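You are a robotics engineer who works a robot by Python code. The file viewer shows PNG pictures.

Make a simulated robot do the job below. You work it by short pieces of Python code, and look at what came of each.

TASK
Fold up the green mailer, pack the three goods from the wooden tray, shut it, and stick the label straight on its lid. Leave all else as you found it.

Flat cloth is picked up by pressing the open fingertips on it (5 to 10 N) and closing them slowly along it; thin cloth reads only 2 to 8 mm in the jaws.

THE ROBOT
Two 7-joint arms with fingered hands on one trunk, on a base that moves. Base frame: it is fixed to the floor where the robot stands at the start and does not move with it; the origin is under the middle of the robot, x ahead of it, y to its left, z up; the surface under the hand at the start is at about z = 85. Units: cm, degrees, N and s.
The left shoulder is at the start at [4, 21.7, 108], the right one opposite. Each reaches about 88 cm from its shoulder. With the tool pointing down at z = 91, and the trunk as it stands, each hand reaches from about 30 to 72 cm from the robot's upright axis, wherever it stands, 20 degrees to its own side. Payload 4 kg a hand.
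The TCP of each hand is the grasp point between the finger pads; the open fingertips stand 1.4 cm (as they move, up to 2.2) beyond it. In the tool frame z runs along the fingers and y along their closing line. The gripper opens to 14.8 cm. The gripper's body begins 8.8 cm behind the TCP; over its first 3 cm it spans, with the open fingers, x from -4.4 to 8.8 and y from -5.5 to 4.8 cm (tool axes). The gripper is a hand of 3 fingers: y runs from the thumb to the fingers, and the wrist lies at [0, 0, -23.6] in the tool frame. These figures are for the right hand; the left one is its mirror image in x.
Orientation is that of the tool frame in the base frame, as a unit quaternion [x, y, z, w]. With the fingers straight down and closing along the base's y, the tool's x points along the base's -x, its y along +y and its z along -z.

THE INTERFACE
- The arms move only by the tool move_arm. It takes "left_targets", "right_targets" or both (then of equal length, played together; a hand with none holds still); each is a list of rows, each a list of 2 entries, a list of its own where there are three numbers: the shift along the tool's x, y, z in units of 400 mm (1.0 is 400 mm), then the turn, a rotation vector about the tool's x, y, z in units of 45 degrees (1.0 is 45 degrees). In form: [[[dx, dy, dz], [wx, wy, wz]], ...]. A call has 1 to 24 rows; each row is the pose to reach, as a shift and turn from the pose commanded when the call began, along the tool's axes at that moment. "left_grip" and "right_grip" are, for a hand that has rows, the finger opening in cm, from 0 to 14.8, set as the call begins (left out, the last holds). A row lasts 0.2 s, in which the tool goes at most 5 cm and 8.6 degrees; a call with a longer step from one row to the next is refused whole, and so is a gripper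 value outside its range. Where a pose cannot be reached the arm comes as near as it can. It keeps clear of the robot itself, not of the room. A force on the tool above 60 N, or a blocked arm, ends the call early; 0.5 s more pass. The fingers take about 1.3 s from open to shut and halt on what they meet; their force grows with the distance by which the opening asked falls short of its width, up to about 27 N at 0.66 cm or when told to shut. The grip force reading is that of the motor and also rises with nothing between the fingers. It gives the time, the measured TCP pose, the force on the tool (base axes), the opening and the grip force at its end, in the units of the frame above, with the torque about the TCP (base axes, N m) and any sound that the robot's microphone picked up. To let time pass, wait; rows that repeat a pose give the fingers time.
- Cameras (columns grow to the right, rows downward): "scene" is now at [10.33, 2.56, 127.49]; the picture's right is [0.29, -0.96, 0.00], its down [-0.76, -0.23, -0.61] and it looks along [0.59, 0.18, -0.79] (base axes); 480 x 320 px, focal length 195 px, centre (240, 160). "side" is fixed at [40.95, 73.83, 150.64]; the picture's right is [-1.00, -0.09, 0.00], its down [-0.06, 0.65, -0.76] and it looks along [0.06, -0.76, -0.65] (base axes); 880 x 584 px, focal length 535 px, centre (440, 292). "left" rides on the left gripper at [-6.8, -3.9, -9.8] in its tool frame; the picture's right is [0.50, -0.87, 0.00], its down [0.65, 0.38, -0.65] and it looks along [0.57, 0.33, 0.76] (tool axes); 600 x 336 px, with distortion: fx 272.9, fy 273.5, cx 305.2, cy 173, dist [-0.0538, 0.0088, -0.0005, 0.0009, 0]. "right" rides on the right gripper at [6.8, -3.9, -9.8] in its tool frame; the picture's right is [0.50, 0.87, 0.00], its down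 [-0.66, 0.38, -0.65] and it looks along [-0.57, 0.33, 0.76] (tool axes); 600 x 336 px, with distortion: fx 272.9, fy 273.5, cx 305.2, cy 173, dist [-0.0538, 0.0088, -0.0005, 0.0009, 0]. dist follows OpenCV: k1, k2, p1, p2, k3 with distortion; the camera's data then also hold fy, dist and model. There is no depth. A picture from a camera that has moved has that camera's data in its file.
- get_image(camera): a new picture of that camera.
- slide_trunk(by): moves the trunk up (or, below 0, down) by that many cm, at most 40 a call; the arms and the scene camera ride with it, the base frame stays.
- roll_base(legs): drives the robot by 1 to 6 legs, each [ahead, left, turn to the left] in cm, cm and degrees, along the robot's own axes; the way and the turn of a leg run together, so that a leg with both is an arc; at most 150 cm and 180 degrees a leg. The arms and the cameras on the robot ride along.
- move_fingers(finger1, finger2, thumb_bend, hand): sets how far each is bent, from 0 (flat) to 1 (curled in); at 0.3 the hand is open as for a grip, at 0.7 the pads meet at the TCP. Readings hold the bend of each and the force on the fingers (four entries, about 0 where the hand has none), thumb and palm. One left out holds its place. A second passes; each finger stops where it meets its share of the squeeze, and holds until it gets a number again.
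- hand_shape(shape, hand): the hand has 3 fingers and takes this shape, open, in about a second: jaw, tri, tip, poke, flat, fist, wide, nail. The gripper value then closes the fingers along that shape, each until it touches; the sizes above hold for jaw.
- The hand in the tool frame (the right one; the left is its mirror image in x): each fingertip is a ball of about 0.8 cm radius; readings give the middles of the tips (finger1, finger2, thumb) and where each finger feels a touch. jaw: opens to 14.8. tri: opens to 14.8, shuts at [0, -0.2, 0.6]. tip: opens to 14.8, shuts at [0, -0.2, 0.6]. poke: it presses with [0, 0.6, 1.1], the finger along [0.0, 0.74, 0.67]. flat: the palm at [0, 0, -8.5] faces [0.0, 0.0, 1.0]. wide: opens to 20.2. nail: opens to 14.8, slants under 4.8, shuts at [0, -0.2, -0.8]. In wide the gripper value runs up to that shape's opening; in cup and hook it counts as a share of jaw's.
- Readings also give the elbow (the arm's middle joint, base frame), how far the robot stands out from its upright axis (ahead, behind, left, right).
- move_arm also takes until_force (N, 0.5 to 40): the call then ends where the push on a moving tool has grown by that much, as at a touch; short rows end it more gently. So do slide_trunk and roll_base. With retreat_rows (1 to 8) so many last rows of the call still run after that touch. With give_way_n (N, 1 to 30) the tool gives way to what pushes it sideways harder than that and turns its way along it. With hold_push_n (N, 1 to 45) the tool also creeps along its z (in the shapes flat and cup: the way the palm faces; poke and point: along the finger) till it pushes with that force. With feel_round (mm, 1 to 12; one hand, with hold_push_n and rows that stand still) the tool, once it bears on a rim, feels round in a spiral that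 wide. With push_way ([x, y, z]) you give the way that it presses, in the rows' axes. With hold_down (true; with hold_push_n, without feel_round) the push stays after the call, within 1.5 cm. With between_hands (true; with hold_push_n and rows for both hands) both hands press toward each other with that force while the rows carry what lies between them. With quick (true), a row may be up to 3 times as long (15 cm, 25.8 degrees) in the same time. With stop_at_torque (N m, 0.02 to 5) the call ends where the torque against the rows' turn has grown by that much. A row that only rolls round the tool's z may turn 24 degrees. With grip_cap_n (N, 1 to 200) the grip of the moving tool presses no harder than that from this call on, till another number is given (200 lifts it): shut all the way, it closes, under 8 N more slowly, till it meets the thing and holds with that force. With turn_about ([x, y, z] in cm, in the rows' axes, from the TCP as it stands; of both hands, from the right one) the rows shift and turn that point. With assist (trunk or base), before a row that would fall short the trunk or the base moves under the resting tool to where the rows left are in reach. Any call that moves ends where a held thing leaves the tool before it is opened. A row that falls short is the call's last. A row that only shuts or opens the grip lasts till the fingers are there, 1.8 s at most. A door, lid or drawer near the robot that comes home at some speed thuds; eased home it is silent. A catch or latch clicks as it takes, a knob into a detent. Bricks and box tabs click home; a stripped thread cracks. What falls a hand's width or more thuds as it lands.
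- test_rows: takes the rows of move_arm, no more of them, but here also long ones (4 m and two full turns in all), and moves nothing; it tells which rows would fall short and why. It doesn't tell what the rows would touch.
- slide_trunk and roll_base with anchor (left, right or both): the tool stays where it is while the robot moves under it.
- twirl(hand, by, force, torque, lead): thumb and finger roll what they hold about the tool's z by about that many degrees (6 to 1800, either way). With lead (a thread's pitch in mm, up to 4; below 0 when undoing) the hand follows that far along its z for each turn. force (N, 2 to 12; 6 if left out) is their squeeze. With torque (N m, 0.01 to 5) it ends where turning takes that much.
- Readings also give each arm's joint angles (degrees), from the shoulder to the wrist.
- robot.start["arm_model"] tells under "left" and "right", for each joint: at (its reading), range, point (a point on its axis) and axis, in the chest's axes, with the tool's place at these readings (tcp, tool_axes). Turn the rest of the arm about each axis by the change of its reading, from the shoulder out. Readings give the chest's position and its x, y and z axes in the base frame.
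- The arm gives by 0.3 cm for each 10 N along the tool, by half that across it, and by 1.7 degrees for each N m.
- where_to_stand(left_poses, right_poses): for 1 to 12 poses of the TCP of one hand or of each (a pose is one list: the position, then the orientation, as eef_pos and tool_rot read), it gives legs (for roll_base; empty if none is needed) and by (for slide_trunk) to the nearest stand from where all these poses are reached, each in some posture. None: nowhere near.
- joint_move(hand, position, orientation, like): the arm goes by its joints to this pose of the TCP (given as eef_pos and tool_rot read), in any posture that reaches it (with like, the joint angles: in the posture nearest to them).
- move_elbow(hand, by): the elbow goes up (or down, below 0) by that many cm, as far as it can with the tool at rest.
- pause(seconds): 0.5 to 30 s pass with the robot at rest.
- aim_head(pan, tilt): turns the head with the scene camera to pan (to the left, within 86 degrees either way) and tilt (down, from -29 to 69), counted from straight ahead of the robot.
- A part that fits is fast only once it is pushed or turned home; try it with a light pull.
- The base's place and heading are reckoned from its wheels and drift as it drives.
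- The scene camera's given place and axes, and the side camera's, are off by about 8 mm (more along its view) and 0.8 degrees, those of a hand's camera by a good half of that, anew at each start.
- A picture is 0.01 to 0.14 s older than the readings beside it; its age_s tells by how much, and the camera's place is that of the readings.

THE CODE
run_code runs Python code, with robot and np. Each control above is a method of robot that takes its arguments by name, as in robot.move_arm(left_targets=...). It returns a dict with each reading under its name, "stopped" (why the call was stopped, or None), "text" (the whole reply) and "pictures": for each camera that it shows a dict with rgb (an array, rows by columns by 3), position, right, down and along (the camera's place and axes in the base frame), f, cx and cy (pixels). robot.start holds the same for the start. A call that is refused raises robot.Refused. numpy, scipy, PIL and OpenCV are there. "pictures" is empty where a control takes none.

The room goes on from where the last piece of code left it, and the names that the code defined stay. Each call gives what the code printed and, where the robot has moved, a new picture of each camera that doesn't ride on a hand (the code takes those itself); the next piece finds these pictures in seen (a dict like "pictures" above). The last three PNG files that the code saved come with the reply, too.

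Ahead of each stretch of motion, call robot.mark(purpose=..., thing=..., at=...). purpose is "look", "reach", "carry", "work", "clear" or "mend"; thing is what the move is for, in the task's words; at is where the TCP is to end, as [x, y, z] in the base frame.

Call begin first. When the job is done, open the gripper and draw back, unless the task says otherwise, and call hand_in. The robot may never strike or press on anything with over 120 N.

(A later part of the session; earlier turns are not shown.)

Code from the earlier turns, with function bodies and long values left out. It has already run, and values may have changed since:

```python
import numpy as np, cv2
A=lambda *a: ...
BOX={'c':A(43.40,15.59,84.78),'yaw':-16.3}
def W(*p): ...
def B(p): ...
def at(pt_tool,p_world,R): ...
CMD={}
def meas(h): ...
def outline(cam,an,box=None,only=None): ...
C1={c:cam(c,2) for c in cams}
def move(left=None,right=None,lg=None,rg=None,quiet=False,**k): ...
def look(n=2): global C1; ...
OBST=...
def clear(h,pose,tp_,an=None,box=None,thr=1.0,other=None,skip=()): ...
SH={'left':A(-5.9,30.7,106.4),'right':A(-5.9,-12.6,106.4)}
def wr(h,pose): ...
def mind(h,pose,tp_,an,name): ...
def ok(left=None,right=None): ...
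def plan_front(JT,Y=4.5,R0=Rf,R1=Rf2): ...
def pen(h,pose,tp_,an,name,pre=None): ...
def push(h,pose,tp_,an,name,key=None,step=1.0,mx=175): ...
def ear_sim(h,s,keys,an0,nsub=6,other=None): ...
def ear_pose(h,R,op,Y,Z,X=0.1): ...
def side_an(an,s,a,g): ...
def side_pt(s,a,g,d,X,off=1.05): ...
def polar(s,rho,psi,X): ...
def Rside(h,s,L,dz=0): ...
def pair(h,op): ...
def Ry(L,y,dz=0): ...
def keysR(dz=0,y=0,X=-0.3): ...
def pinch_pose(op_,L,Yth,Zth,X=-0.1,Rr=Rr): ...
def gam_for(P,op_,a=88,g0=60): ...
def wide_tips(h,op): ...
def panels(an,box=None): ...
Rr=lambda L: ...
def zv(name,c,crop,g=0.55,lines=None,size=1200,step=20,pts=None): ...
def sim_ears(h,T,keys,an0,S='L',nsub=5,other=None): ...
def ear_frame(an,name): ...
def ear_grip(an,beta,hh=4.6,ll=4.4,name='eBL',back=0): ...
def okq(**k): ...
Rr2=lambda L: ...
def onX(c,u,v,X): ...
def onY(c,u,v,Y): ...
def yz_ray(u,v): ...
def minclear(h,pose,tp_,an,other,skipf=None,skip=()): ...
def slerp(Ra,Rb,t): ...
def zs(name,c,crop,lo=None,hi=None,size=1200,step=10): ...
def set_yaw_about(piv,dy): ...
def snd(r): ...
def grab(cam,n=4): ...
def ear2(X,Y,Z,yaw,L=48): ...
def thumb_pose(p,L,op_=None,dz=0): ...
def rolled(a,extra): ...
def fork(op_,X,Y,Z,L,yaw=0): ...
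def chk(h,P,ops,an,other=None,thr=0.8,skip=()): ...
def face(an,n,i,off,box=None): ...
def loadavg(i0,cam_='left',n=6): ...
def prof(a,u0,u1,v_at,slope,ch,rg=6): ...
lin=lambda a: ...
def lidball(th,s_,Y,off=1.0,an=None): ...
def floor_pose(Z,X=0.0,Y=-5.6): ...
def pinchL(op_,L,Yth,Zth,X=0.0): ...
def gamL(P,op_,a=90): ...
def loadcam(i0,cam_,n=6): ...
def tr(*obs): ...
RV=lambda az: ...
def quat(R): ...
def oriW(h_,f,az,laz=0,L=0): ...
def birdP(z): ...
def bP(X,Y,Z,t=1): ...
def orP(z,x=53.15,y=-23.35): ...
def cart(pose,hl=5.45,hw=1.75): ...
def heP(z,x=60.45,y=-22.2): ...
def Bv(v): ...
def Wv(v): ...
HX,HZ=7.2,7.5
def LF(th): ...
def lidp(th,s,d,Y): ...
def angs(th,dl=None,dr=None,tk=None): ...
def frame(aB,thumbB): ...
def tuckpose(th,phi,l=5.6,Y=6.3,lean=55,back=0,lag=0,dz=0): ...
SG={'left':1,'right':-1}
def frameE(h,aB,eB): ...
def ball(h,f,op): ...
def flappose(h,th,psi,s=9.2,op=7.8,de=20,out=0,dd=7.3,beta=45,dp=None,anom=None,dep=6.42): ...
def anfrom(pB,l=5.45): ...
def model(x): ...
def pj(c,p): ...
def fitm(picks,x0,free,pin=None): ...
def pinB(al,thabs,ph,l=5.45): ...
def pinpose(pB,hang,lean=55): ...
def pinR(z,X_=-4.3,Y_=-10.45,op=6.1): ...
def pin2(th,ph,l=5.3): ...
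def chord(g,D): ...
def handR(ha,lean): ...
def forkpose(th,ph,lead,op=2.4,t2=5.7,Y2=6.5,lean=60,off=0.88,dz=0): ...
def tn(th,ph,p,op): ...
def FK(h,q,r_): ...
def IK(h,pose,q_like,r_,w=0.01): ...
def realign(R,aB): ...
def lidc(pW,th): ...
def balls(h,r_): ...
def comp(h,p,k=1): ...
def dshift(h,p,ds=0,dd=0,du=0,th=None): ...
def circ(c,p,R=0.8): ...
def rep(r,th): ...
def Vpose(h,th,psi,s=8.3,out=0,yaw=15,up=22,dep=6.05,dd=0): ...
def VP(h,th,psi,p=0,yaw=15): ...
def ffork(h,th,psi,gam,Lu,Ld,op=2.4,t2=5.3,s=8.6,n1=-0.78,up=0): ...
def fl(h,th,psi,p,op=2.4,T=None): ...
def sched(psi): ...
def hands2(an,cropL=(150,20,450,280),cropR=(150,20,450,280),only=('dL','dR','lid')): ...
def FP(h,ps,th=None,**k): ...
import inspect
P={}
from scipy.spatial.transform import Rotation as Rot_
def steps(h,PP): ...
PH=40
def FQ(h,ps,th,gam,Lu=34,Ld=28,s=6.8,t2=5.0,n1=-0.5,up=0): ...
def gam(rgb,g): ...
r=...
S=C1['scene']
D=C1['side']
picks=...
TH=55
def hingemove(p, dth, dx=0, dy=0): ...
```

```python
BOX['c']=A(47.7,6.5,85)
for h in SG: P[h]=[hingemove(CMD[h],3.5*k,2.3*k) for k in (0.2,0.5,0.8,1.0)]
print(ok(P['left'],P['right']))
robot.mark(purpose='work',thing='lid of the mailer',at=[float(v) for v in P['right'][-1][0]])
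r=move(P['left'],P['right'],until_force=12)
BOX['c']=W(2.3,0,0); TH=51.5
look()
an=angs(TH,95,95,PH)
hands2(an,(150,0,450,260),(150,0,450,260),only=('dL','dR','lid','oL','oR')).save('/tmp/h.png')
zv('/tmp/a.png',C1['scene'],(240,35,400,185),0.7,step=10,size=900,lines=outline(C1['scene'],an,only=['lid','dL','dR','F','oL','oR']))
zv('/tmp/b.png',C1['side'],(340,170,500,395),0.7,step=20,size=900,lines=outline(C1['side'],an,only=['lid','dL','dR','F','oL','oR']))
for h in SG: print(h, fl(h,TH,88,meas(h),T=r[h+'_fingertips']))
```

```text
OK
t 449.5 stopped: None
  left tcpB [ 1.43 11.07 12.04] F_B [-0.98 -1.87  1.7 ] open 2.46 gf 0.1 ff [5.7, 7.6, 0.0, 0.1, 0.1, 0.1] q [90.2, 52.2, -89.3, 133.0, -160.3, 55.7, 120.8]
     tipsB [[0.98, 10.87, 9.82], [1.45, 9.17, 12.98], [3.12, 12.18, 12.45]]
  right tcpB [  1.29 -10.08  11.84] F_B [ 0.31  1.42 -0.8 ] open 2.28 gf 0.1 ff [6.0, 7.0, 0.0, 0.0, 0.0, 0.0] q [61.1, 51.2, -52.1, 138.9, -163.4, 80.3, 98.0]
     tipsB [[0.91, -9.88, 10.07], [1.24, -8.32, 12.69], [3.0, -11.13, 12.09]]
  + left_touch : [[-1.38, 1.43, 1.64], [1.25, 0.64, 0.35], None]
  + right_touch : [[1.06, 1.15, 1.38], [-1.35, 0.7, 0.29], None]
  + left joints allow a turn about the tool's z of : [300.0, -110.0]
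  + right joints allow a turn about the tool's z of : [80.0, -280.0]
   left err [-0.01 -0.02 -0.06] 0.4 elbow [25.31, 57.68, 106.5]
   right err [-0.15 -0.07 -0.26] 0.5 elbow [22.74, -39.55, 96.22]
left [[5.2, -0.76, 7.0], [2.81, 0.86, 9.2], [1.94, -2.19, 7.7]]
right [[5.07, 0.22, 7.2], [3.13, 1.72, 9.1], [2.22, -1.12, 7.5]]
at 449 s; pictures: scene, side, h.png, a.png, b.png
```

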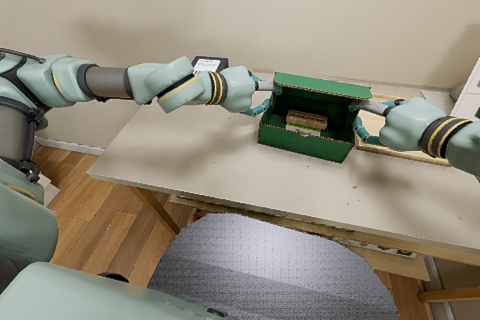

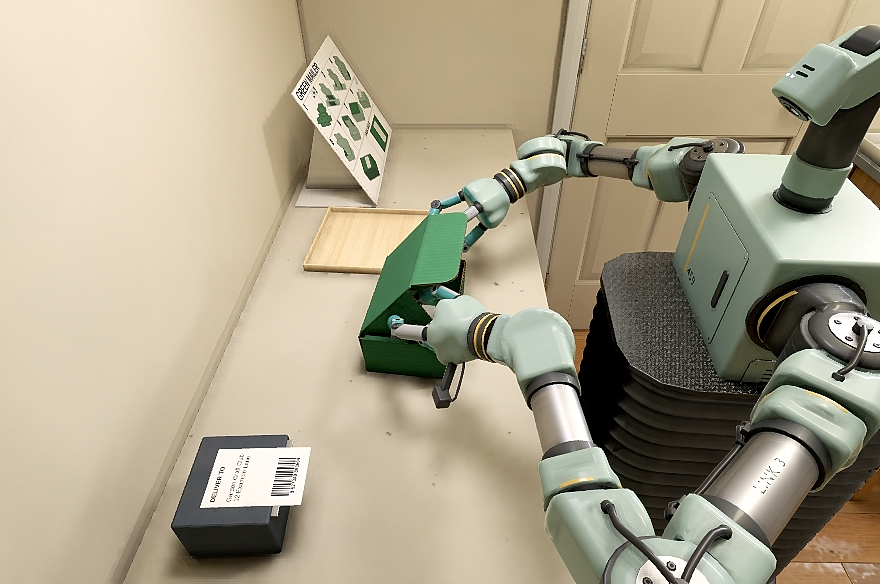

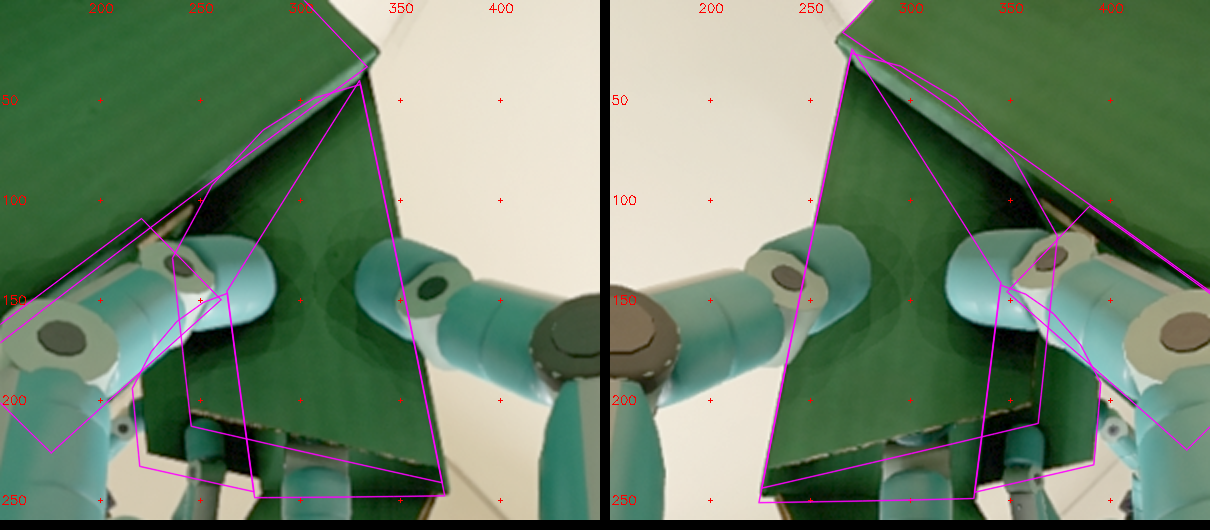

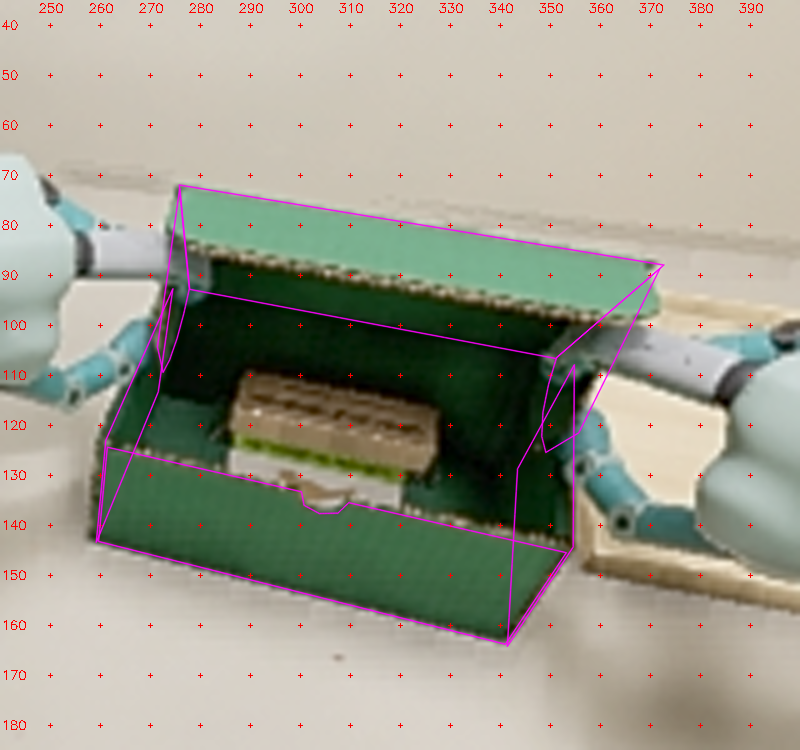

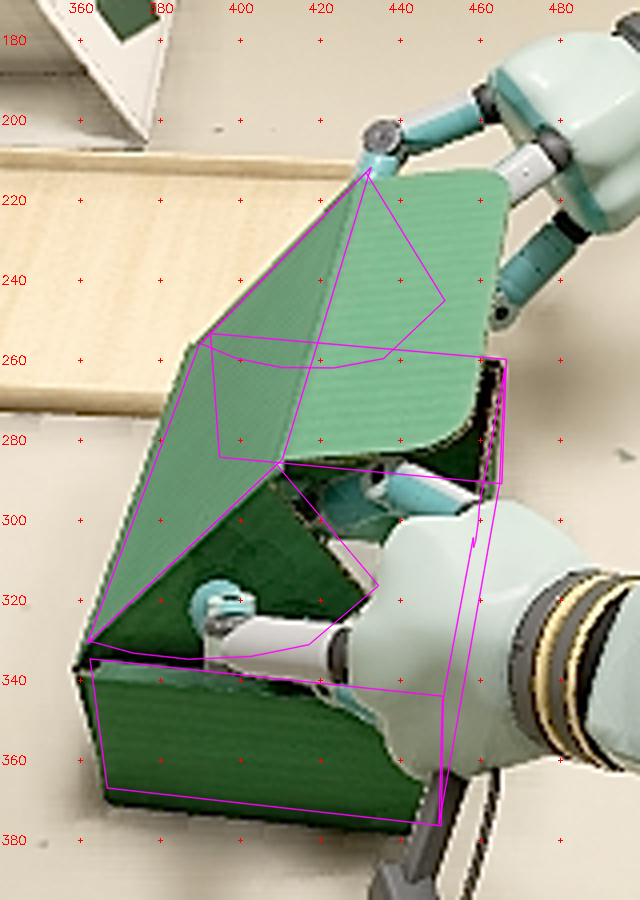

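```python
BOX['c']=W(0.2,0.2,0)
an=angs(TH,88,88,PH)
def mv(h,p,ds=0,dd=0,du=0): return dshift(h,p,ds,dd,du,th=TH)
REL={}
for h in SG:
    p0=FQ(h,88,TH,46,Lu=34,Ld=23,s=7.1,t2=4.9,n1=-1.0)
    p1=FQ(h,88,TH,52,Lu=34,Ld=23,s=7.3,t2=4.85,n1=-1.5)
    REL[h]=[p0,p1,mv(h,p1,1.0,0.7,0.0),mv(h,p1,2.0,1.6,0.1),mv(h,p1,3.0,2.2,1.0),mv(h,p1,3.8,2.4,3.0),mv(h,p1,4.2,2.0,5.5)]
    print(h,steps(h,REL[h]),ok(**{h:REL[h]}))
    for p in REL[h]: print('  ',fl(h,TH,88,p),clear(h,p,wide_tips(h,2.4),an,thr=0.7),round(wr(h,p),1))
```

```text
left [(0.23, 8.4), (0.45, 4.7), (1.22, 0.0), (1.35, 0.0), (1.47, 0.0), (2.16, 0.0), (2.56, 0.0)] OK
   [[4.9, -1.0, 7.1], [3.01, 0.96, 9.2], [1.67, -1.95, 7.9]] f1_tip/dL -0.1 f1_dist/dL 0.1 f0_tip/dL 0.1 f0_dist/dL 0.3 f1_mid/dL 0.6 33.0
   [[4.85, -1.5, 7.3], [3.18, 0.64, 9.5], [1.61, -2.22, 8.3]] f1_tip/dL -0.4 f1_dist/dL -0.3 f1_mid/dL 0.5 f0_tip/dL 0.6 32.8
   [[5.55, -1.48, 8.3], [3.88, 0.66, 10.5], [2.31, -2.19, 9.3]] f1_tip/dL -0.4 f1_dist/dL -0.2 f0_tip/dL 0.6 31.7
   [[6.45, -1.54, 9.3], [4.78, 0.59, 11.5], [3.21, -2.26, 10.3]] f1_tip/dL -0.1 f1_dist/dL 0.4 f0_tip/dL 0.6 30.4
   [[7.08, -2.42, 10.3], [5.41, -0.29, 12.5], [3.84, -3.14, 11.3]]  29.4
   [[7.35, -4.41, 11.1], [5.68, -2.28, 13.3], [4.11, -5.13, 12.1]]  29.2
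   [[7.04, -6.93, 11.5], [5.37, -4.79, 13.7], [3.8, -7.64, 12.5]]  29.9
right [(0.84, 8.4), (0.45, 4.7), (1.22, 0.0), (1.35, 0.0), (1.47, 0.0), (2.16, 0.0), (2.56, 0.0)] right hand would fall short: row 5, 6, 7 (row 5: joint 4 at its end (1 is at the shoulder); short by 1.1 cm and 0.0 degrees; the last pose is in reach
   [[4.9, -1.0, 7.1], [3.01, 0.96, 9.2], [1.67, -1.95, 7.9]] f1_tip/dR -0.1 f1_dist/dR 0.1 f0_tip/dR 0.1 f0_dist/dR 0.3 f1_mid/dR 0.6 30.3
   [[4.85, -1.5, 7.3], [3.18, 0.64, 9.5], [1.61, -2.22, 8.3]] f1_tip/dR -0.4 f1_dist/dR -0.3 f1_mid/dR 0.5 f0_tip/dR 0.6 30.1
   [[5.55, -1.48, 8.3], [3.88, 0.66, 10.5], [2.31, -2.19, 9.3]] f1_tip/dR -0.4 f1_dist/dR -0.2 f0_tip/dR 0.6 28.9
   [[6.45, -1.54, 9.3], [4.78, 0.59, 11.5], [3.21, -2.26, 10.3]] f1_tip/dR -0.1 f1_dist/dR 0.4 f0_tip/dR 0.6 27.6
   [[7.08, -2.42, 10.3], [5.41, -0.29, 12.5], [3.84, -3.14, 11.3]]  26.6
   [[7.35, -4.41, 11.1], [5.68, -2.28, 13.3], [4.11, -5.13, 12.1]]  26.3
   [[7.04, -6.93, 11.5], [5.37, -4.79, 13.7], [3.8, -7.64, 12.5]]  26.9
at 449 s; pictures: scene, side
```

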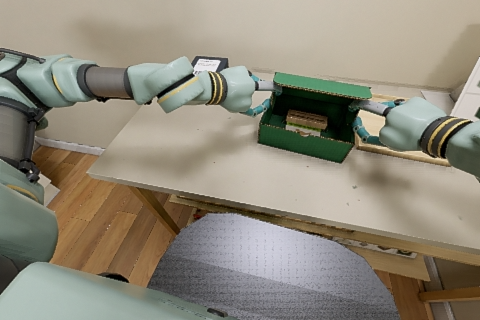

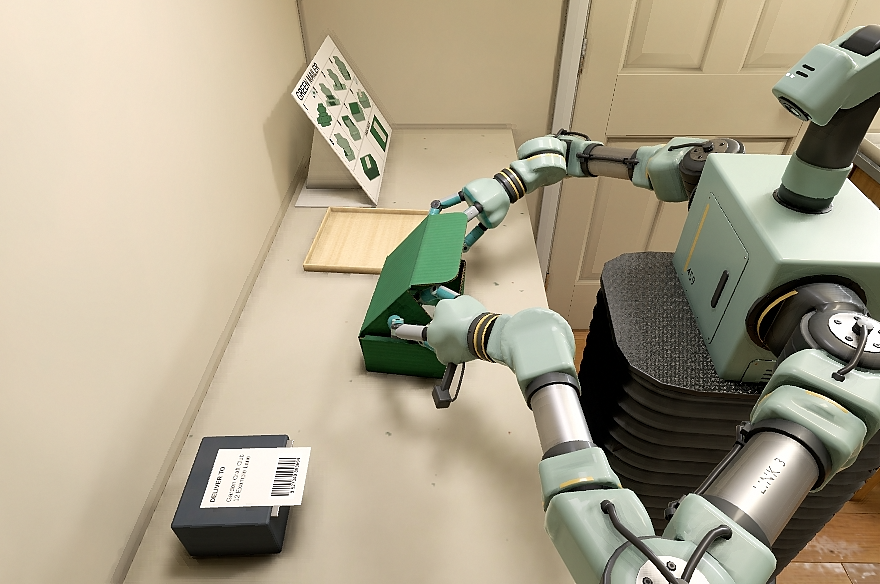

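```python
OP=3.6
def FR(h,gam_,Lu,Ld,t,n,s,op=OP):
    # pose by the place of finger2 (the inner one) in the flap's frame
    p=ffork(h,TH,88,gam_,Lu,Ld,op=op,t2=5,s=7,n1=-1)
    o=fl(h,TH,88,p,op=op)[1]; sg=SG[h]; H,es,ed=LF(TH); U=A(0,sg,0); ps=np.radians(88); et=np.cos(ps)*U+np.sin(ps)*ed; nn=-np.sin(ps)*U+np.cos(ps)*ed
    return (p[0]+Wv((t-o[0])*et+(n-o[1])*nn+(s-o[2])*es),p[1])
for h in SG:
    REL[h]=[FR(h,44,34,23,2.7,1.25,9.6),FR(h,49,35,22,2.9,1.3,9.9),FR(h,51,38,21,3.6,1.25,10.9),FR(h,53,42,19,4.4,1.0,11.9),FR(h,55,46,16,4.9,0.0,12.8),FR(h,56,49,11,5.0,-2.0,13.5),FR(h,57,51,4,4.4,-4.5,14.0)]
    print(h,steps(h,REL[h]),ok(**{h:REL[h]}))
    for p in REL[h]: print('  ',fl(h,TH,88,p,op=OP),clear(h,p,wide_tips(h,OP),an,thr=0.7),round(wr(h,p),1))
```

```text
left [(0.49, 6.9), (0.35, 4.2), (1.08, 3.7), (1.05, 4.9), (1.27, 5.3), (2.0, 5.1), (2.57, 5.2)] OK
   [[5.25, -1.22, 6.8], [2.7, 1.25, 9.6], [1.07, -2.56, 7.8]] f1_tip/dL 0.2 f1_dist/dL 0.3 f0_tip/dL 0.3 f0_dist/dL 0.6 33.2
   [[5.21, -1.36, 7.1], [2.9, 1.3, 9.9], [0.97, -2.4, 8.2]] f1_tip/dL 0.2 f1_dist/dL 0.4 f0_tip/dL 0.5 33.4
   [[5.75, -1.41, 8.0], [3.6, 1.25, 10.9], [1.47, -2.27, 9.1]] f1_tip/dL 0.2 f1_dist/dL 0.3 f0_tip/dL 0.5 33.3
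   [[6.38, -1.63, 8.8], [4.4, 1.0, 11.9], [2.05, -2.27, 9.9]] f1_tip/dL 0.3 33.8
   [[6.7, -2.58, 9.6], [4.9, -0.0, 12.8], [2.33, -2.97, 10.6]]  35.1
   [[6.71, -4.54, 10.2], [5.0, -2.0, 13.5], [2.3, -4.67, 11.1]]  37.4
   [[6.05, -7.05, 10.7], [4.4, -4.5, 14.0], [1.61, -6.88, 11.4]]  40.6
right [(1.06, 6.9), (0.35, 4.2), (1.08, 3.7), (1.05, 4.9), (1.27, 5.3), (2.0, 5.1), (2.57, 5.2)] OK
   [[5.25, -1.22, 6.8], [2.7, 1.25, 9.6], [1.07, -2.56, 7.8]] f1_tip/dR 0.2 f1_dist/dR 0.3 f0_tip/dR 0.3 f0_dist/dR 0.6 30.4
   [[5.21, -1.36, 7.1], [2.9, 1.3, 9.9], [0.97, -2.4, 8.2]] f1_tip/dR 0.2 f1_dist/dR 0.4 f0_tip/dR 0.5 30.6
   [[5.75, -1.41, 8.0], [3.6, 1.25, 10.9], [1.47, -2.27, 9.1]] f1_tip/dR 0.2 f1_dist/dR 0.3 f0_tip/dR 0.5 30.5
   [[6.38, -1.63, 8.8], [4.4, 1.0, 11.9], [2.05, -2.27, 9.9]] f1_tip/dR 0.3 31.0
   [[6.7, -2.58, 9.6], [4.9, -0.0, 12.8], [2.33, -2.97, 10.6]]  32.2
   [[6.71, -4.54, 10.2], [5.0, -2.0, 13.5], [2.3, -4.67, 11.1]]  34.4
   [[6.05, -7.05, 10.7], [4.4, -4.5, 14.0], [1.61, -6.88, 11.4]]  37.6
at 449 s; pictures: scene, side
```

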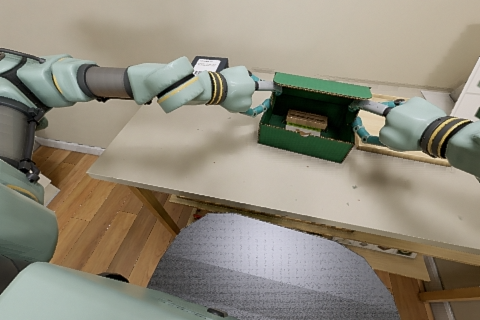

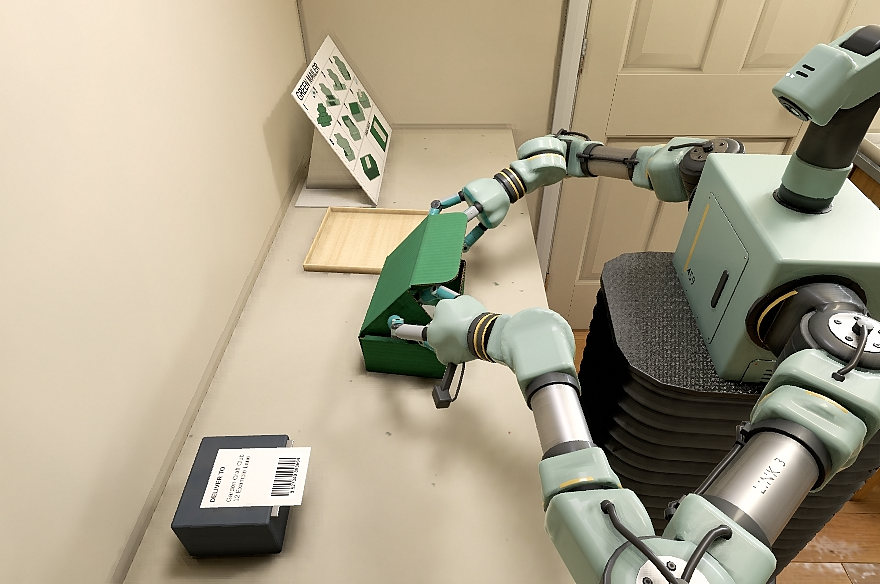

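```python
robot.mark(purpose='clear',thing='dust flaps of the mailer',at=[float(v) for v in REL['right'][-1][0]])
r=move(REL['left'][:2],REL['right'][:2],lg=OP,rg=OP)
look()
an=angs(TH,88,88,PH)
hands2(an,(150,0,450,260),(150,0,450,260),only=('dL','dR','lid','oL','oR')).save('/tmp/h.png')
zv('/tmp/b.png',C1['side'],(340,170,500,395),0.7,step=20,size=900,lines=outline(C1['side'],an,only=['lid','dL','dR','F','oL','oR']))
for h in SG: print(h, fl(h,TH,88,meas(h),T=r[h+'_fingertips']))
```

```text
t 450.5 stopped: None
  left tcpB [-0.99 11.08 12.6 ] F_B [ 1.11 -1.63  0.6 ] open 3.76 gf 0.1 ff [0.3, 1.5, 0.0, 0.1, 0.0, 0.0] q [93.6, 53.1, -92.3, 131.5, -155.9, 50.9, 110.6]
     tipsB [[-1.93, 10.97, 9.37], [-1.22, 8.97, 13.8], [1.24, 12.23, 13.54]]
  right tcpB [ -0.93 -11.12  12.37] F_B [-0.17  0.99 -0.1 ] open 3.69 gf 0.0 ff [0.0, 0.9, 0.0, 0.1, 0.0, 0.0] q [62.6, 54.5, -53.0, 137.8, -158.0, 74.4, 88.3]
     tipsB [[-1.61, -11.37, 9.5], [-1.4, -8.98, 13.37], [1.3, -12.34, 13.26]]
  + left_touch : [[-2.18, 2.59, 1.55], [1.84, 0.48, 0.08], None]
  + right_touch : [None, [-1.71, 0.56, 0.0], None]
  + left joints allow a turn about the tool's z of : [300.0, -120.0]
  + right joints allow a turn about the tool's z of : [110.0, -290.0]
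   left err [-0.07 -0.1   0.08] 0.2 elbow [24.67, 58.15, 107.74]
   right err [-0.01  0.06 -0.15] 0.4 elbow [21.65, -40.83, 97.53]
left [[5.97, -0.83, 7.0], [2.59, 1.05, 10.1], [0.94, -2.27, 8.3]]
right [[5.65, -1.24, 6.9], [2.99, 1.05, 9.8], [1.06, -2.38, 8.1]]
at 451 s; pictures: scene, side, h.png, b.png
```

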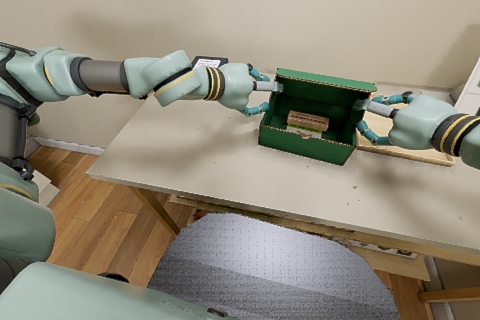

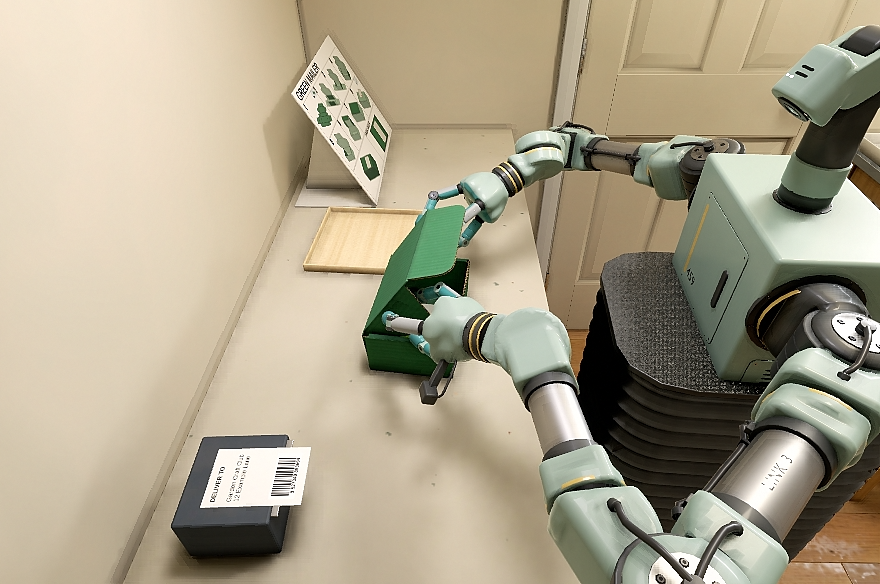

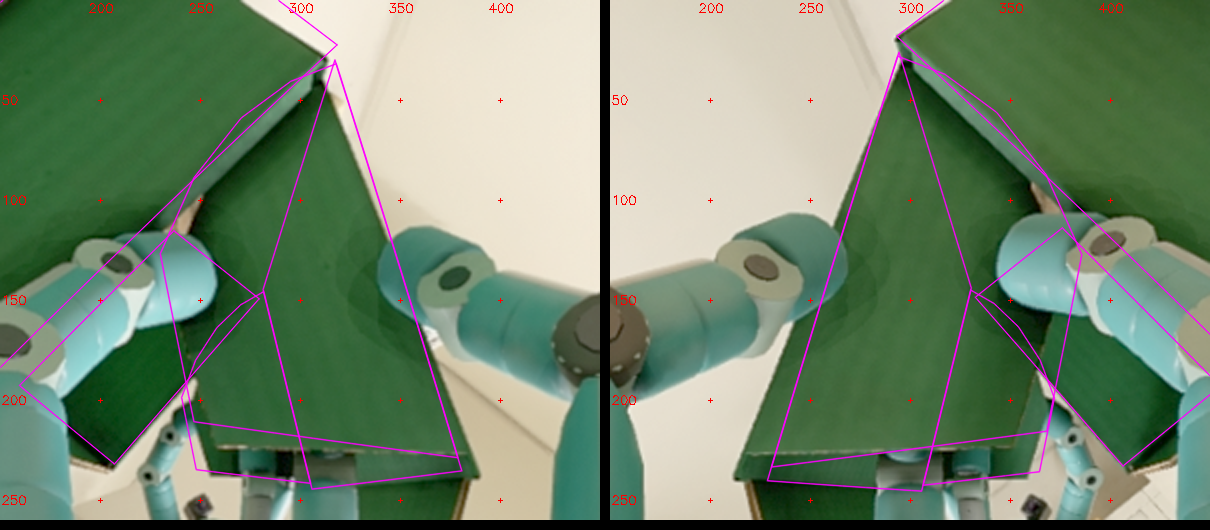

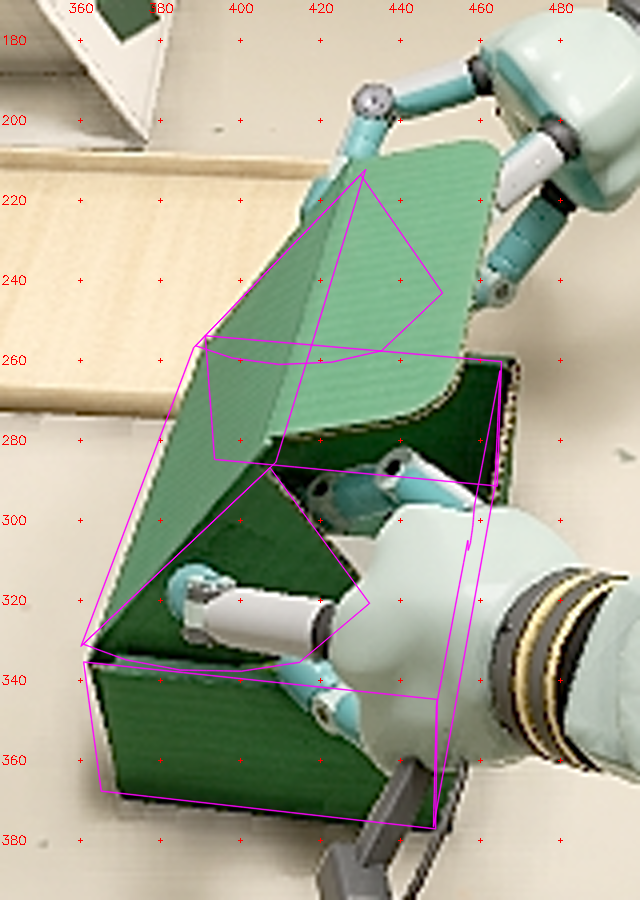

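```python
zv('/tmp/a.png',C1['scene'],(245,55,385,175),0.7,step=10,size=1000)
zv('/tmp/b.png',C1['side'],(350,195,480,385),0.7,step=10,size=1000)
```

```text
at 451 s; pictures: a.png, b.png
```

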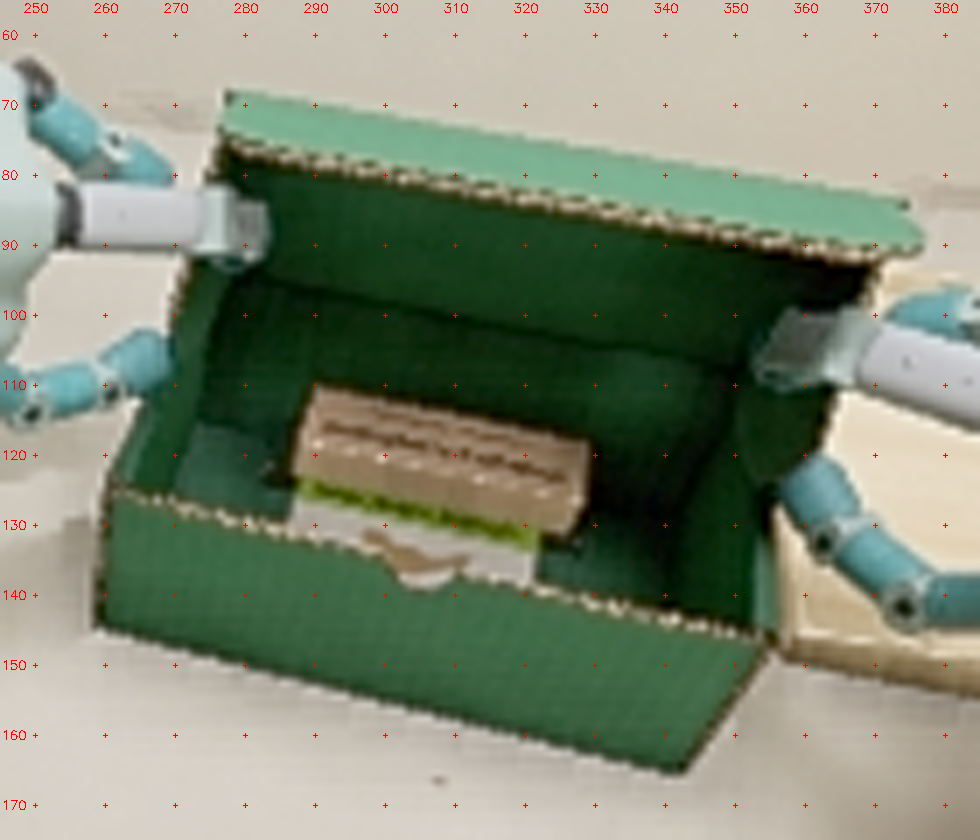

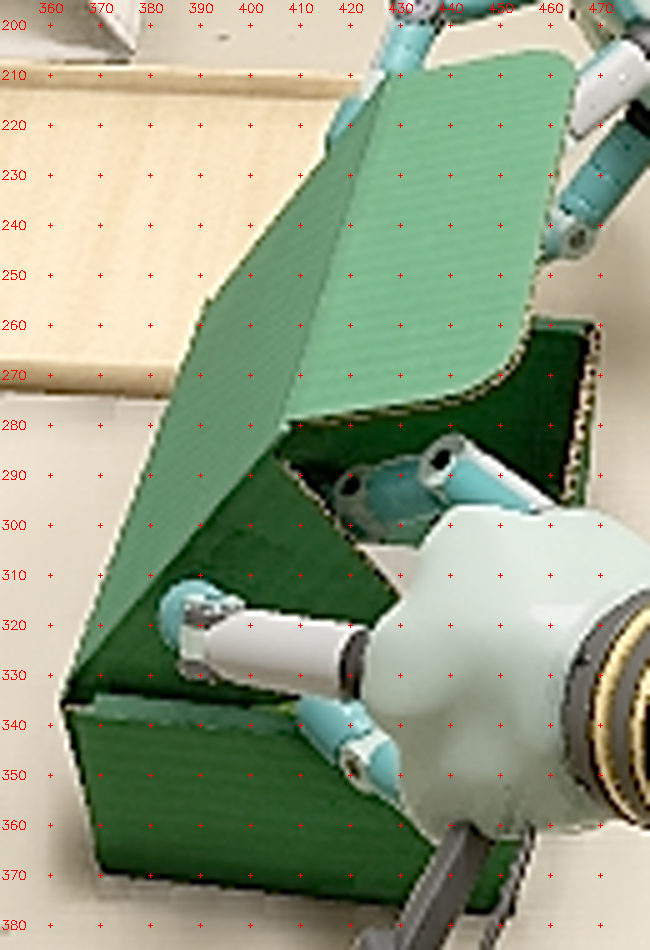

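```python
S=C1['scene']; D=C1['side']; Lc=C1['left']; Rc=C1['right']
picks=[(S,'ftopL',(260,124.5)),(S,'ftopR',(355.8,146)),(S,'fbotL',(258.6,144.3)),(S,'fbotR',(342.5,165.3)),(S,'lidcL',(277.2,68.3)),(S,'lidcR',(374.8,84.2)),(S,'ttL',(278,76)),(S,'ttR',(374,91.5)),
(D,'bbotL',(370,369)),(D,'btopL',(362.6,336)),(D,'ftopR',(469,259.5)),(D,'lidcR',(427,210)),(D,'lidcL',(406.5,282)),(D,'ttR',(463.5,207)),
(Lc,'btopL',(312,30)),(Lc,'lidcL',(388,238)),(Rc,'btopR',(294,20)),(Rc,'lidcR',(212,239))]
x=fitm(picks,[50,6.5,-3.8,0,56,PH,88,88],[0,1,2,3,4,5])
x=fitm(picks,[50,6.5,-3.8,0,56,PH,88,88],[0,1,2,4,5]); print(BOX)
```

```text
x [49.47  6.34 -3.39  1.46 54.7  41.95 88.   88.  ] res [0.21, -0.06, -0.11, -0.13, 0.05, 0.11, -0.07, 0.05, -0.07, 0.0, -0.04, -0.13, -0.26, -0.04, 0.06, 0.1, -0.02, -0.02, 0.19, 0.01, -0.19, -0.0, 0.36, -0.3, 0.1, -0.16, -0.14, -0.08, 0.0, -0.29, 0.1, 0.03, 0.17, -0.35, 0.05, 0.1]
x [49.71  6.3  -3.22  0.   55.95 41.76 88.   88.  ] res [0.23, 0.2, -0.24, 0.09, 0.13, 0.21, -0.17, 0.07, -0.05, 0.04, -0.03, -0.13, -0.23, -0.01, 0.1, 0.11, -0.23, -0.04, 0.17, 0.01, -0.28, 0.25, 0.33, -0.3, 0.12, -0.16, -0.17, -0.08, 0.02, -0.3, 0.07, 0.04, 0.11, -0.39, 0.03, 0.05]
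{'c': array([50.21,  6.53, 85.  ]), 'yaw': -3.8}
at 451 s; pictures: none, as the robot has not moved
```

```python
BOX['c']=A(49.6,6.3,85); BOX['yaw']=-3.3; TH=56; PH=42
OPC=6.8
def tuckp(th,ph,l,off,Y=0):
    _,et,nt=LF(th-ph); return lidp(th,13,0,Y)+l*et-off*nt
def cg(th,ph,l=None,beta=None,sp=None,op=OPC,Y=0,o1=0.8,o2=0.8,h='right'):
    """finger1 on the tuck; the other two on (or over) the lid"""
    Lg=1.5*(op/2+0.8); H,es,ed=LF(th)
    if sp is not None:
        q=lidp(th,sp,-o2,Y)
        ls=np.linspace(1,7,601); dd=[abs(np.linalg.norm(tuckp(th,ph,x_,o1,Y)-q)-Lg) for x_ in ls]; l=ls[int(np.argmin(dd))]
    p=tuckp(th,ph,l,o1,Y)
    if beta is None:
        dz=(p-H)@ed+o2; beta=th-np.degrees(np.arcsin(dz/Lg))
    b=np.radians(beta); u=A(-np.cos(b),0,np.sin(b)); a=A(np.sin(b),0,np.cos(b))
    z=-Wv(a); f=A(*wide_tips(h,op)[0]); ang=np.arctan2(f[1],f[0]); U_=Wv(u); V_=np.cross(z,U_)
    xx=np.cos(ang)*U_-np.sin(ang)*V_; R=np.c_[xx,np.cross(z,xx),z]
    pose=at(ball(h,0,op),W(*p),R); cg.info=(round(float(l),2),round(float(beta),1),lidc(W(*(p-u*Lg)),th).round(2).tolist())
    return pose
for th,ph,kw in [(56,42,dict(l=3.5,beta=10)),(55,54,dict(l=3.6,beta=10)),(53,64,dict(l=3.7,beta=10)),(51,71,dict(l=3.8)),(47,78,dict(l=3.9)),(42,86,dict(l=4.1)),(37,95,dict(l=4.3)),(33,102,dict(l=4.4)),(30,104,dict(l=4.4)),(26,104,dict(l=4.4)),(22,101,dict(l=4.3))]:
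    p=cg(th,ph,**kw); tp=tuckp(th,ph,6.55,0)
    print((th,ph),cg.info,'tip',tp[[0,2]].round(2),round(wr('right',p),1),clear('right',p,wide_tips('right',OPC),angs(th,88,88,ph),thr=0.6),ok(right=[p])[:60])
```

```text
(56, 42) (3.5, 10.0, [11.76, -2.78, 0.0]) tip [-6.42 19.86] 61.7 f0_tip/tuck 0.1 f0_dist/tuck 0.5 OK
(55, 54) (3.6, 10.0, [11.31, -2.01, 0.0]) tip [-6.81 18.26] 60.9 f0_tip/tuck 0.1 f0_dist/tuck 0.5 OK
(53, 64) (3.7, 10.0, [10.73, -1.32, 0.0]) tip [-7.05 16.63] 60.0 f0_tip/tuck 0.1 f1_tip/lid 0.5 f2_tip/lid 0.5 f0_dist/tuck 0.6 OK
(51, 71) (3.8, 10.0, [10.24, -0.8, 0.0]) tip [-7.14 15.36] 59.4 f1_tip/lid 0.0 f2_tip/lid 0.0 f0_tip/tuck 0.0 f1_dist/lid 0.4 f2_dist/lid 0.4 f0_dist/tuck 0.6 OK
(47, 78) (3.9, 2.1, [10.13, -0.8, 0.0]) tip [-7.28 13.63] 55.9 f1_tip/lid 0.0 f2_tip/lid 0.0 f0_tip/tuck 0.0 f1_dist/lid 0.4 f2_dist/lid 0.4 f0_dist/tuck 0.6 OK
(42, 86) (4.1, -8.1, [10.04, -0.8, -0.0]) tip [-7.17 11.65] 51.3 f1_tip/lid -0.0 f2_tip/lid -0.0 f0_tip/tuck 0.0 f1_dist/lid 0.4 f2_dist/lid 0.4 f0_dist/tuck 0.6 OK
(37, 95) (4.3, -17.9, [9.8, -0.8, 0.0]) tip [-6.65  9.77] 46.9 f1_tip/lid -0.0 f2_tip/lid -0.0 f0_tip/tuck 0.0 f1_dist/lid 0.3 f2_dist/lid 0.3 f0_dist/tuck 0.5 OK
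(33, 102) (4.4, -23.8, [9.42, -0.8, 0.0]) tip [-6.05  8.47] 44.4 f1_tip/lid -0.0 f2_tip/lid -0.0 f0_tip/tuck 0.0 f1_dist/lid 0.3 f2_dist/lid 0.3 f0_dist/tuck 0.5 OK
(30, 104) (4.4, -26.7, [9.25, -0.8, 0.0]) tip [-5.86  7.7 ] 43.1 f1_tip/lid -0.0 f2_tip/lid -0.0 f0_tip/tuck 0.0 f1_dist/lid 0.3 f2_dist/lid 0.3 f0_dist/tuck 0.5 OK
(26, 104) (4.4, -30.7, [9.25, -0.8, -0.0]) tip [-5.85  6.79] 41.2 f2_tip/lid -0.0 f1_tip/lid -0.0 f0_tip/tuck 0.0 f1_dist/lid 0.3 f2_dist/lid 0.3 f0_dist/tuck 0.5 OK
(22, 101) (4.3, -33.2, [9.37, -0.8, 0.0]) tip [-6.1   5.94] 39.9 f1_tip/lid -0.0 f2_tip/lid -0.0 f0_tip/tuck 0.0 f1_dist/lid 0.3 f2_dist/lid 0.3 f0_dist/tuck 0.5 OK
at 451 s; pictures: scene, side
```

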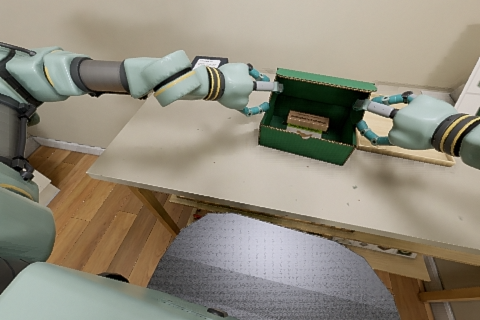

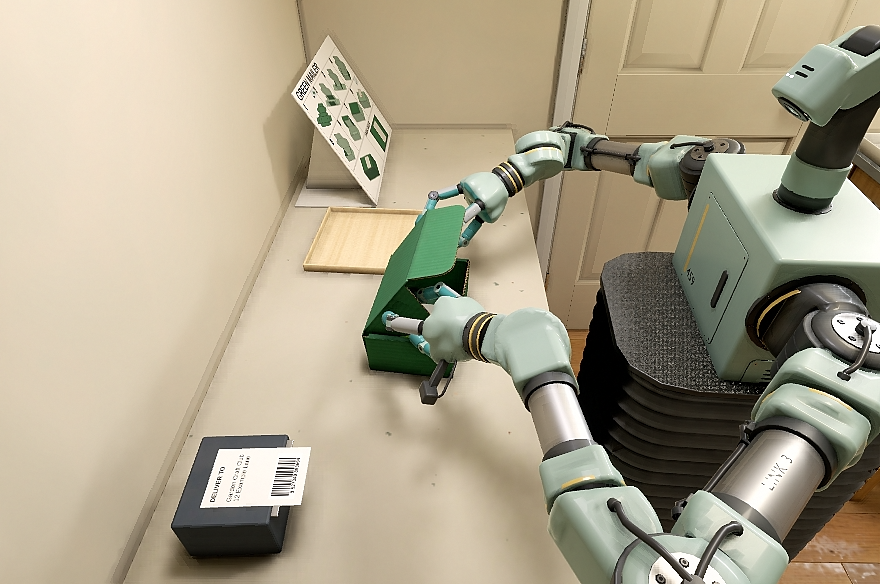

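```python
an=angs(TH,88,88,PH)
for h in SG: print(h, fl(h,TH,88,meas(h),T=r[h+'_fingertips']), fl(h,TH,88,CMD[h],op=3.6))
pl=dshift('left',CMD['left'],-0.6,0.2,-0.6,th=TH); print(fl('left',TH,88,pl,op=1.4),clear('left',pl,wide_tips('left',1.4),an,thr=0.7))
h='right'
RR=[FR(h,51,38,25,3.7,1.2,10.7),FR(h,53,42,23,4.4,1.0,11.8),FR(h,55,46,20,4.9,0.0,12.7),FR(h,56,49,15,5.0,-2.0,13.4),FR(h,57,51,8,4.4,-4.3,14.0)]
print(steps(h,RR),ok(right=RR))
for p in RR: print('  ',fl(h,TH,88,p,op=3.6),clear(h,p,wide_tips(h,3.6),an,thr=0.7),round(wr(h,p),1),B(p[0]).round(1))
pe=cg(56,42,l=3.5,beta=6); pre=(pe[0]+A(0,0,1.2),pe[1])
print(B(pe[0]),np.degrees(Rot_.from_matrix(RR[-1][1].T@pe[1]).magnitude()))
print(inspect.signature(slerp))
```

```text
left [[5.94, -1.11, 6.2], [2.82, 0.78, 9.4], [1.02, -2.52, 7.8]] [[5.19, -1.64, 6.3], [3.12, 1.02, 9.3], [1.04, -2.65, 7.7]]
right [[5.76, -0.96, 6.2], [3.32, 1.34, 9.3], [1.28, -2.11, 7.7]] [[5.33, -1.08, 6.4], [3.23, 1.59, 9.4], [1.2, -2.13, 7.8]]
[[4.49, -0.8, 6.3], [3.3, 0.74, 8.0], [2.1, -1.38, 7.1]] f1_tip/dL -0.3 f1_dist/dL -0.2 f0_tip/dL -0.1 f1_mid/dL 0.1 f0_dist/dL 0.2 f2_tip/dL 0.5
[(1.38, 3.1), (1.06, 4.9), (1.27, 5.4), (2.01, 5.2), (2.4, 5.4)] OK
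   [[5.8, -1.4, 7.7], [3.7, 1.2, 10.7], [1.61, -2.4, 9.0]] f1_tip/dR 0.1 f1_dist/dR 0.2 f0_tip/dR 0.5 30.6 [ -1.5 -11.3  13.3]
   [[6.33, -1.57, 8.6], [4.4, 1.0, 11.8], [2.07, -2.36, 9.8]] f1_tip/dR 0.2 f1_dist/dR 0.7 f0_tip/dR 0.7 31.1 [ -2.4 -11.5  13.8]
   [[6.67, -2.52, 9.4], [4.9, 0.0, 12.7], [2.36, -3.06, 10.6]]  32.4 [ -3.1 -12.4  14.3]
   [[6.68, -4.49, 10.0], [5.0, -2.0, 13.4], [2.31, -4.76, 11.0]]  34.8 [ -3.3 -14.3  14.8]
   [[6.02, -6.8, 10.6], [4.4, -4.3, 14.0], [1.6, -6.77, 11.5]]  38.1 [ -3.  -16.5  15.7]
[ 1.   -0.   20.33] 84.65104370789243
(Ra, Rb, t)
at 451 s; pictures: scene, side
```

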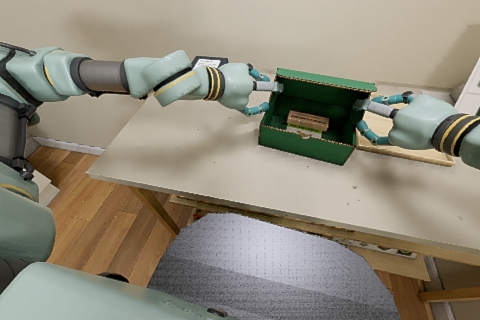

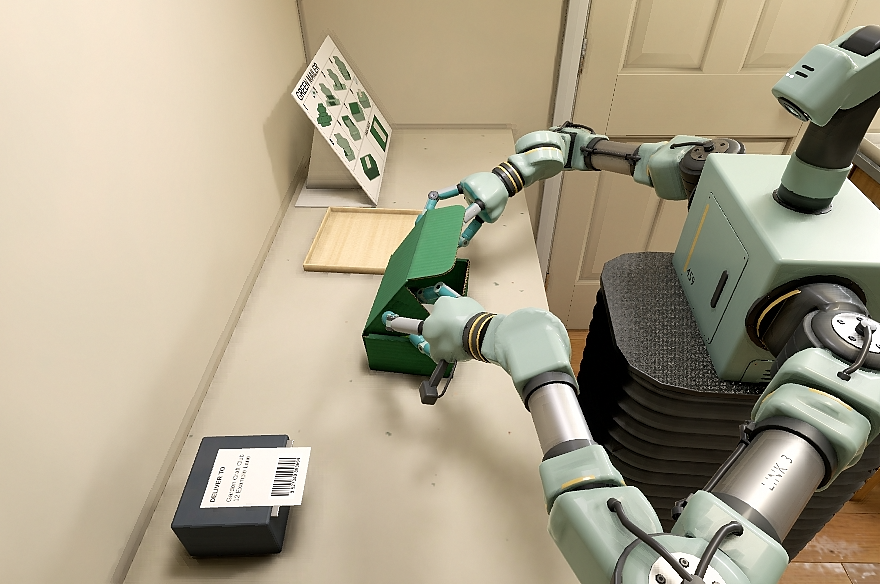

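```python
def flp(h,th,psi,pW):
    sg=SG[h]; H,es,ed=LF(th); U=A(0,sg,0); ps=np.radians(psi); et=np.cos(ps)*U+np.sin(ps)*ed; n=-np.sin(ps)*U+np.cos(ps)*ed
    v=B(pW)-lidp(th,0,0,sg*9.85); return np.round([v@et,v@n,v@es],2)
m=meas('left')
for t in r['left_touch'][:2]: print(flp('left',TH,88,m[0]+m[1]@A(*t)))
print(r['left_bend'],r['right_bend'],r['left_fingertips'],r['right_fingertips'])
zv('/tmp/a.png',C1['left'],(190,70,330,240),0.45,step=20,size=1000)
```

```text
[ 5.89 -0.3   5.86]
[2.93 0.03 9.59]
[0.56, 0.62, 0.61] [0.59, 0.62, 0.61] [[-2.49, 2.15, 0.72], [2.24, 0.84, 0.48], [0.04, -2.61, 0.62]] [[2.43, 1.59, 0.55], [-2.09, 1.12, 0.4], [0.03, -2.63, 0.61]]
at 451 s; pictures: a.png
```

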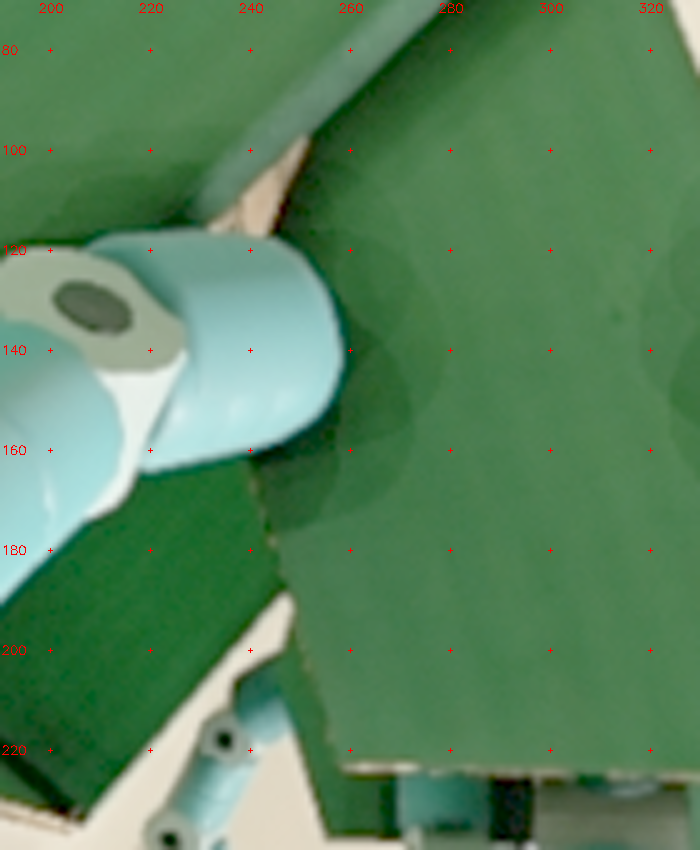

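```python
robot.mark(purpose='work',thing='left dust flap of the mailer',at=[float(v) for v in pl[0]])
pl=dshift('left',CMD['left'],-0.2,0.3,-0.6,th=TH)
r=move([pl],None,lg=1.4,grip_cap_n=10)
print(fl('left',TH,88,meas('left'),T=r['left_fingertips']), r['right_finger forces'])
look()
hands2(an,(150,0,450,260),(150,0,450,260),only=('dL','dR','lid','oL','oR')).save('/tmp/h.png')
```

```text
t 451.4 stopped: None
  left tcpB [-0.35 10.83 12.25] F_B [-0.63  0.56 -0.8 ] open 1.92 gf 10.4 ff [0.5, 0.0, 0.0, 0.0, 0.0, 0.0] q [92.7, 52.4, -91.9, 132.0, -157.7, 52.0, 111.4]
     tipsB [[-0.44, 11.04, 10.87], [-0.82, 8.98, 12.95], [0.86, 11.29, 12.63]]
  + left_touch : [[-0.81, 0.82, 1.32], None, None]
  + left joints allow a turn about the tool's z of : [300.0, -120.0]
   left err [ 0.02 -0.03  0.06] 0.2 elbow [24.97, 57.76, 107.42]
[[4.43, -0.95, 7.0], [3.51, 1.08, 8.9], [2.38, -1.28, 7.7]] [0.1, 0.0, 0.1, 0.0, 0.0, 0.0]
at 451 s; pictures: scene, side, h.png
```

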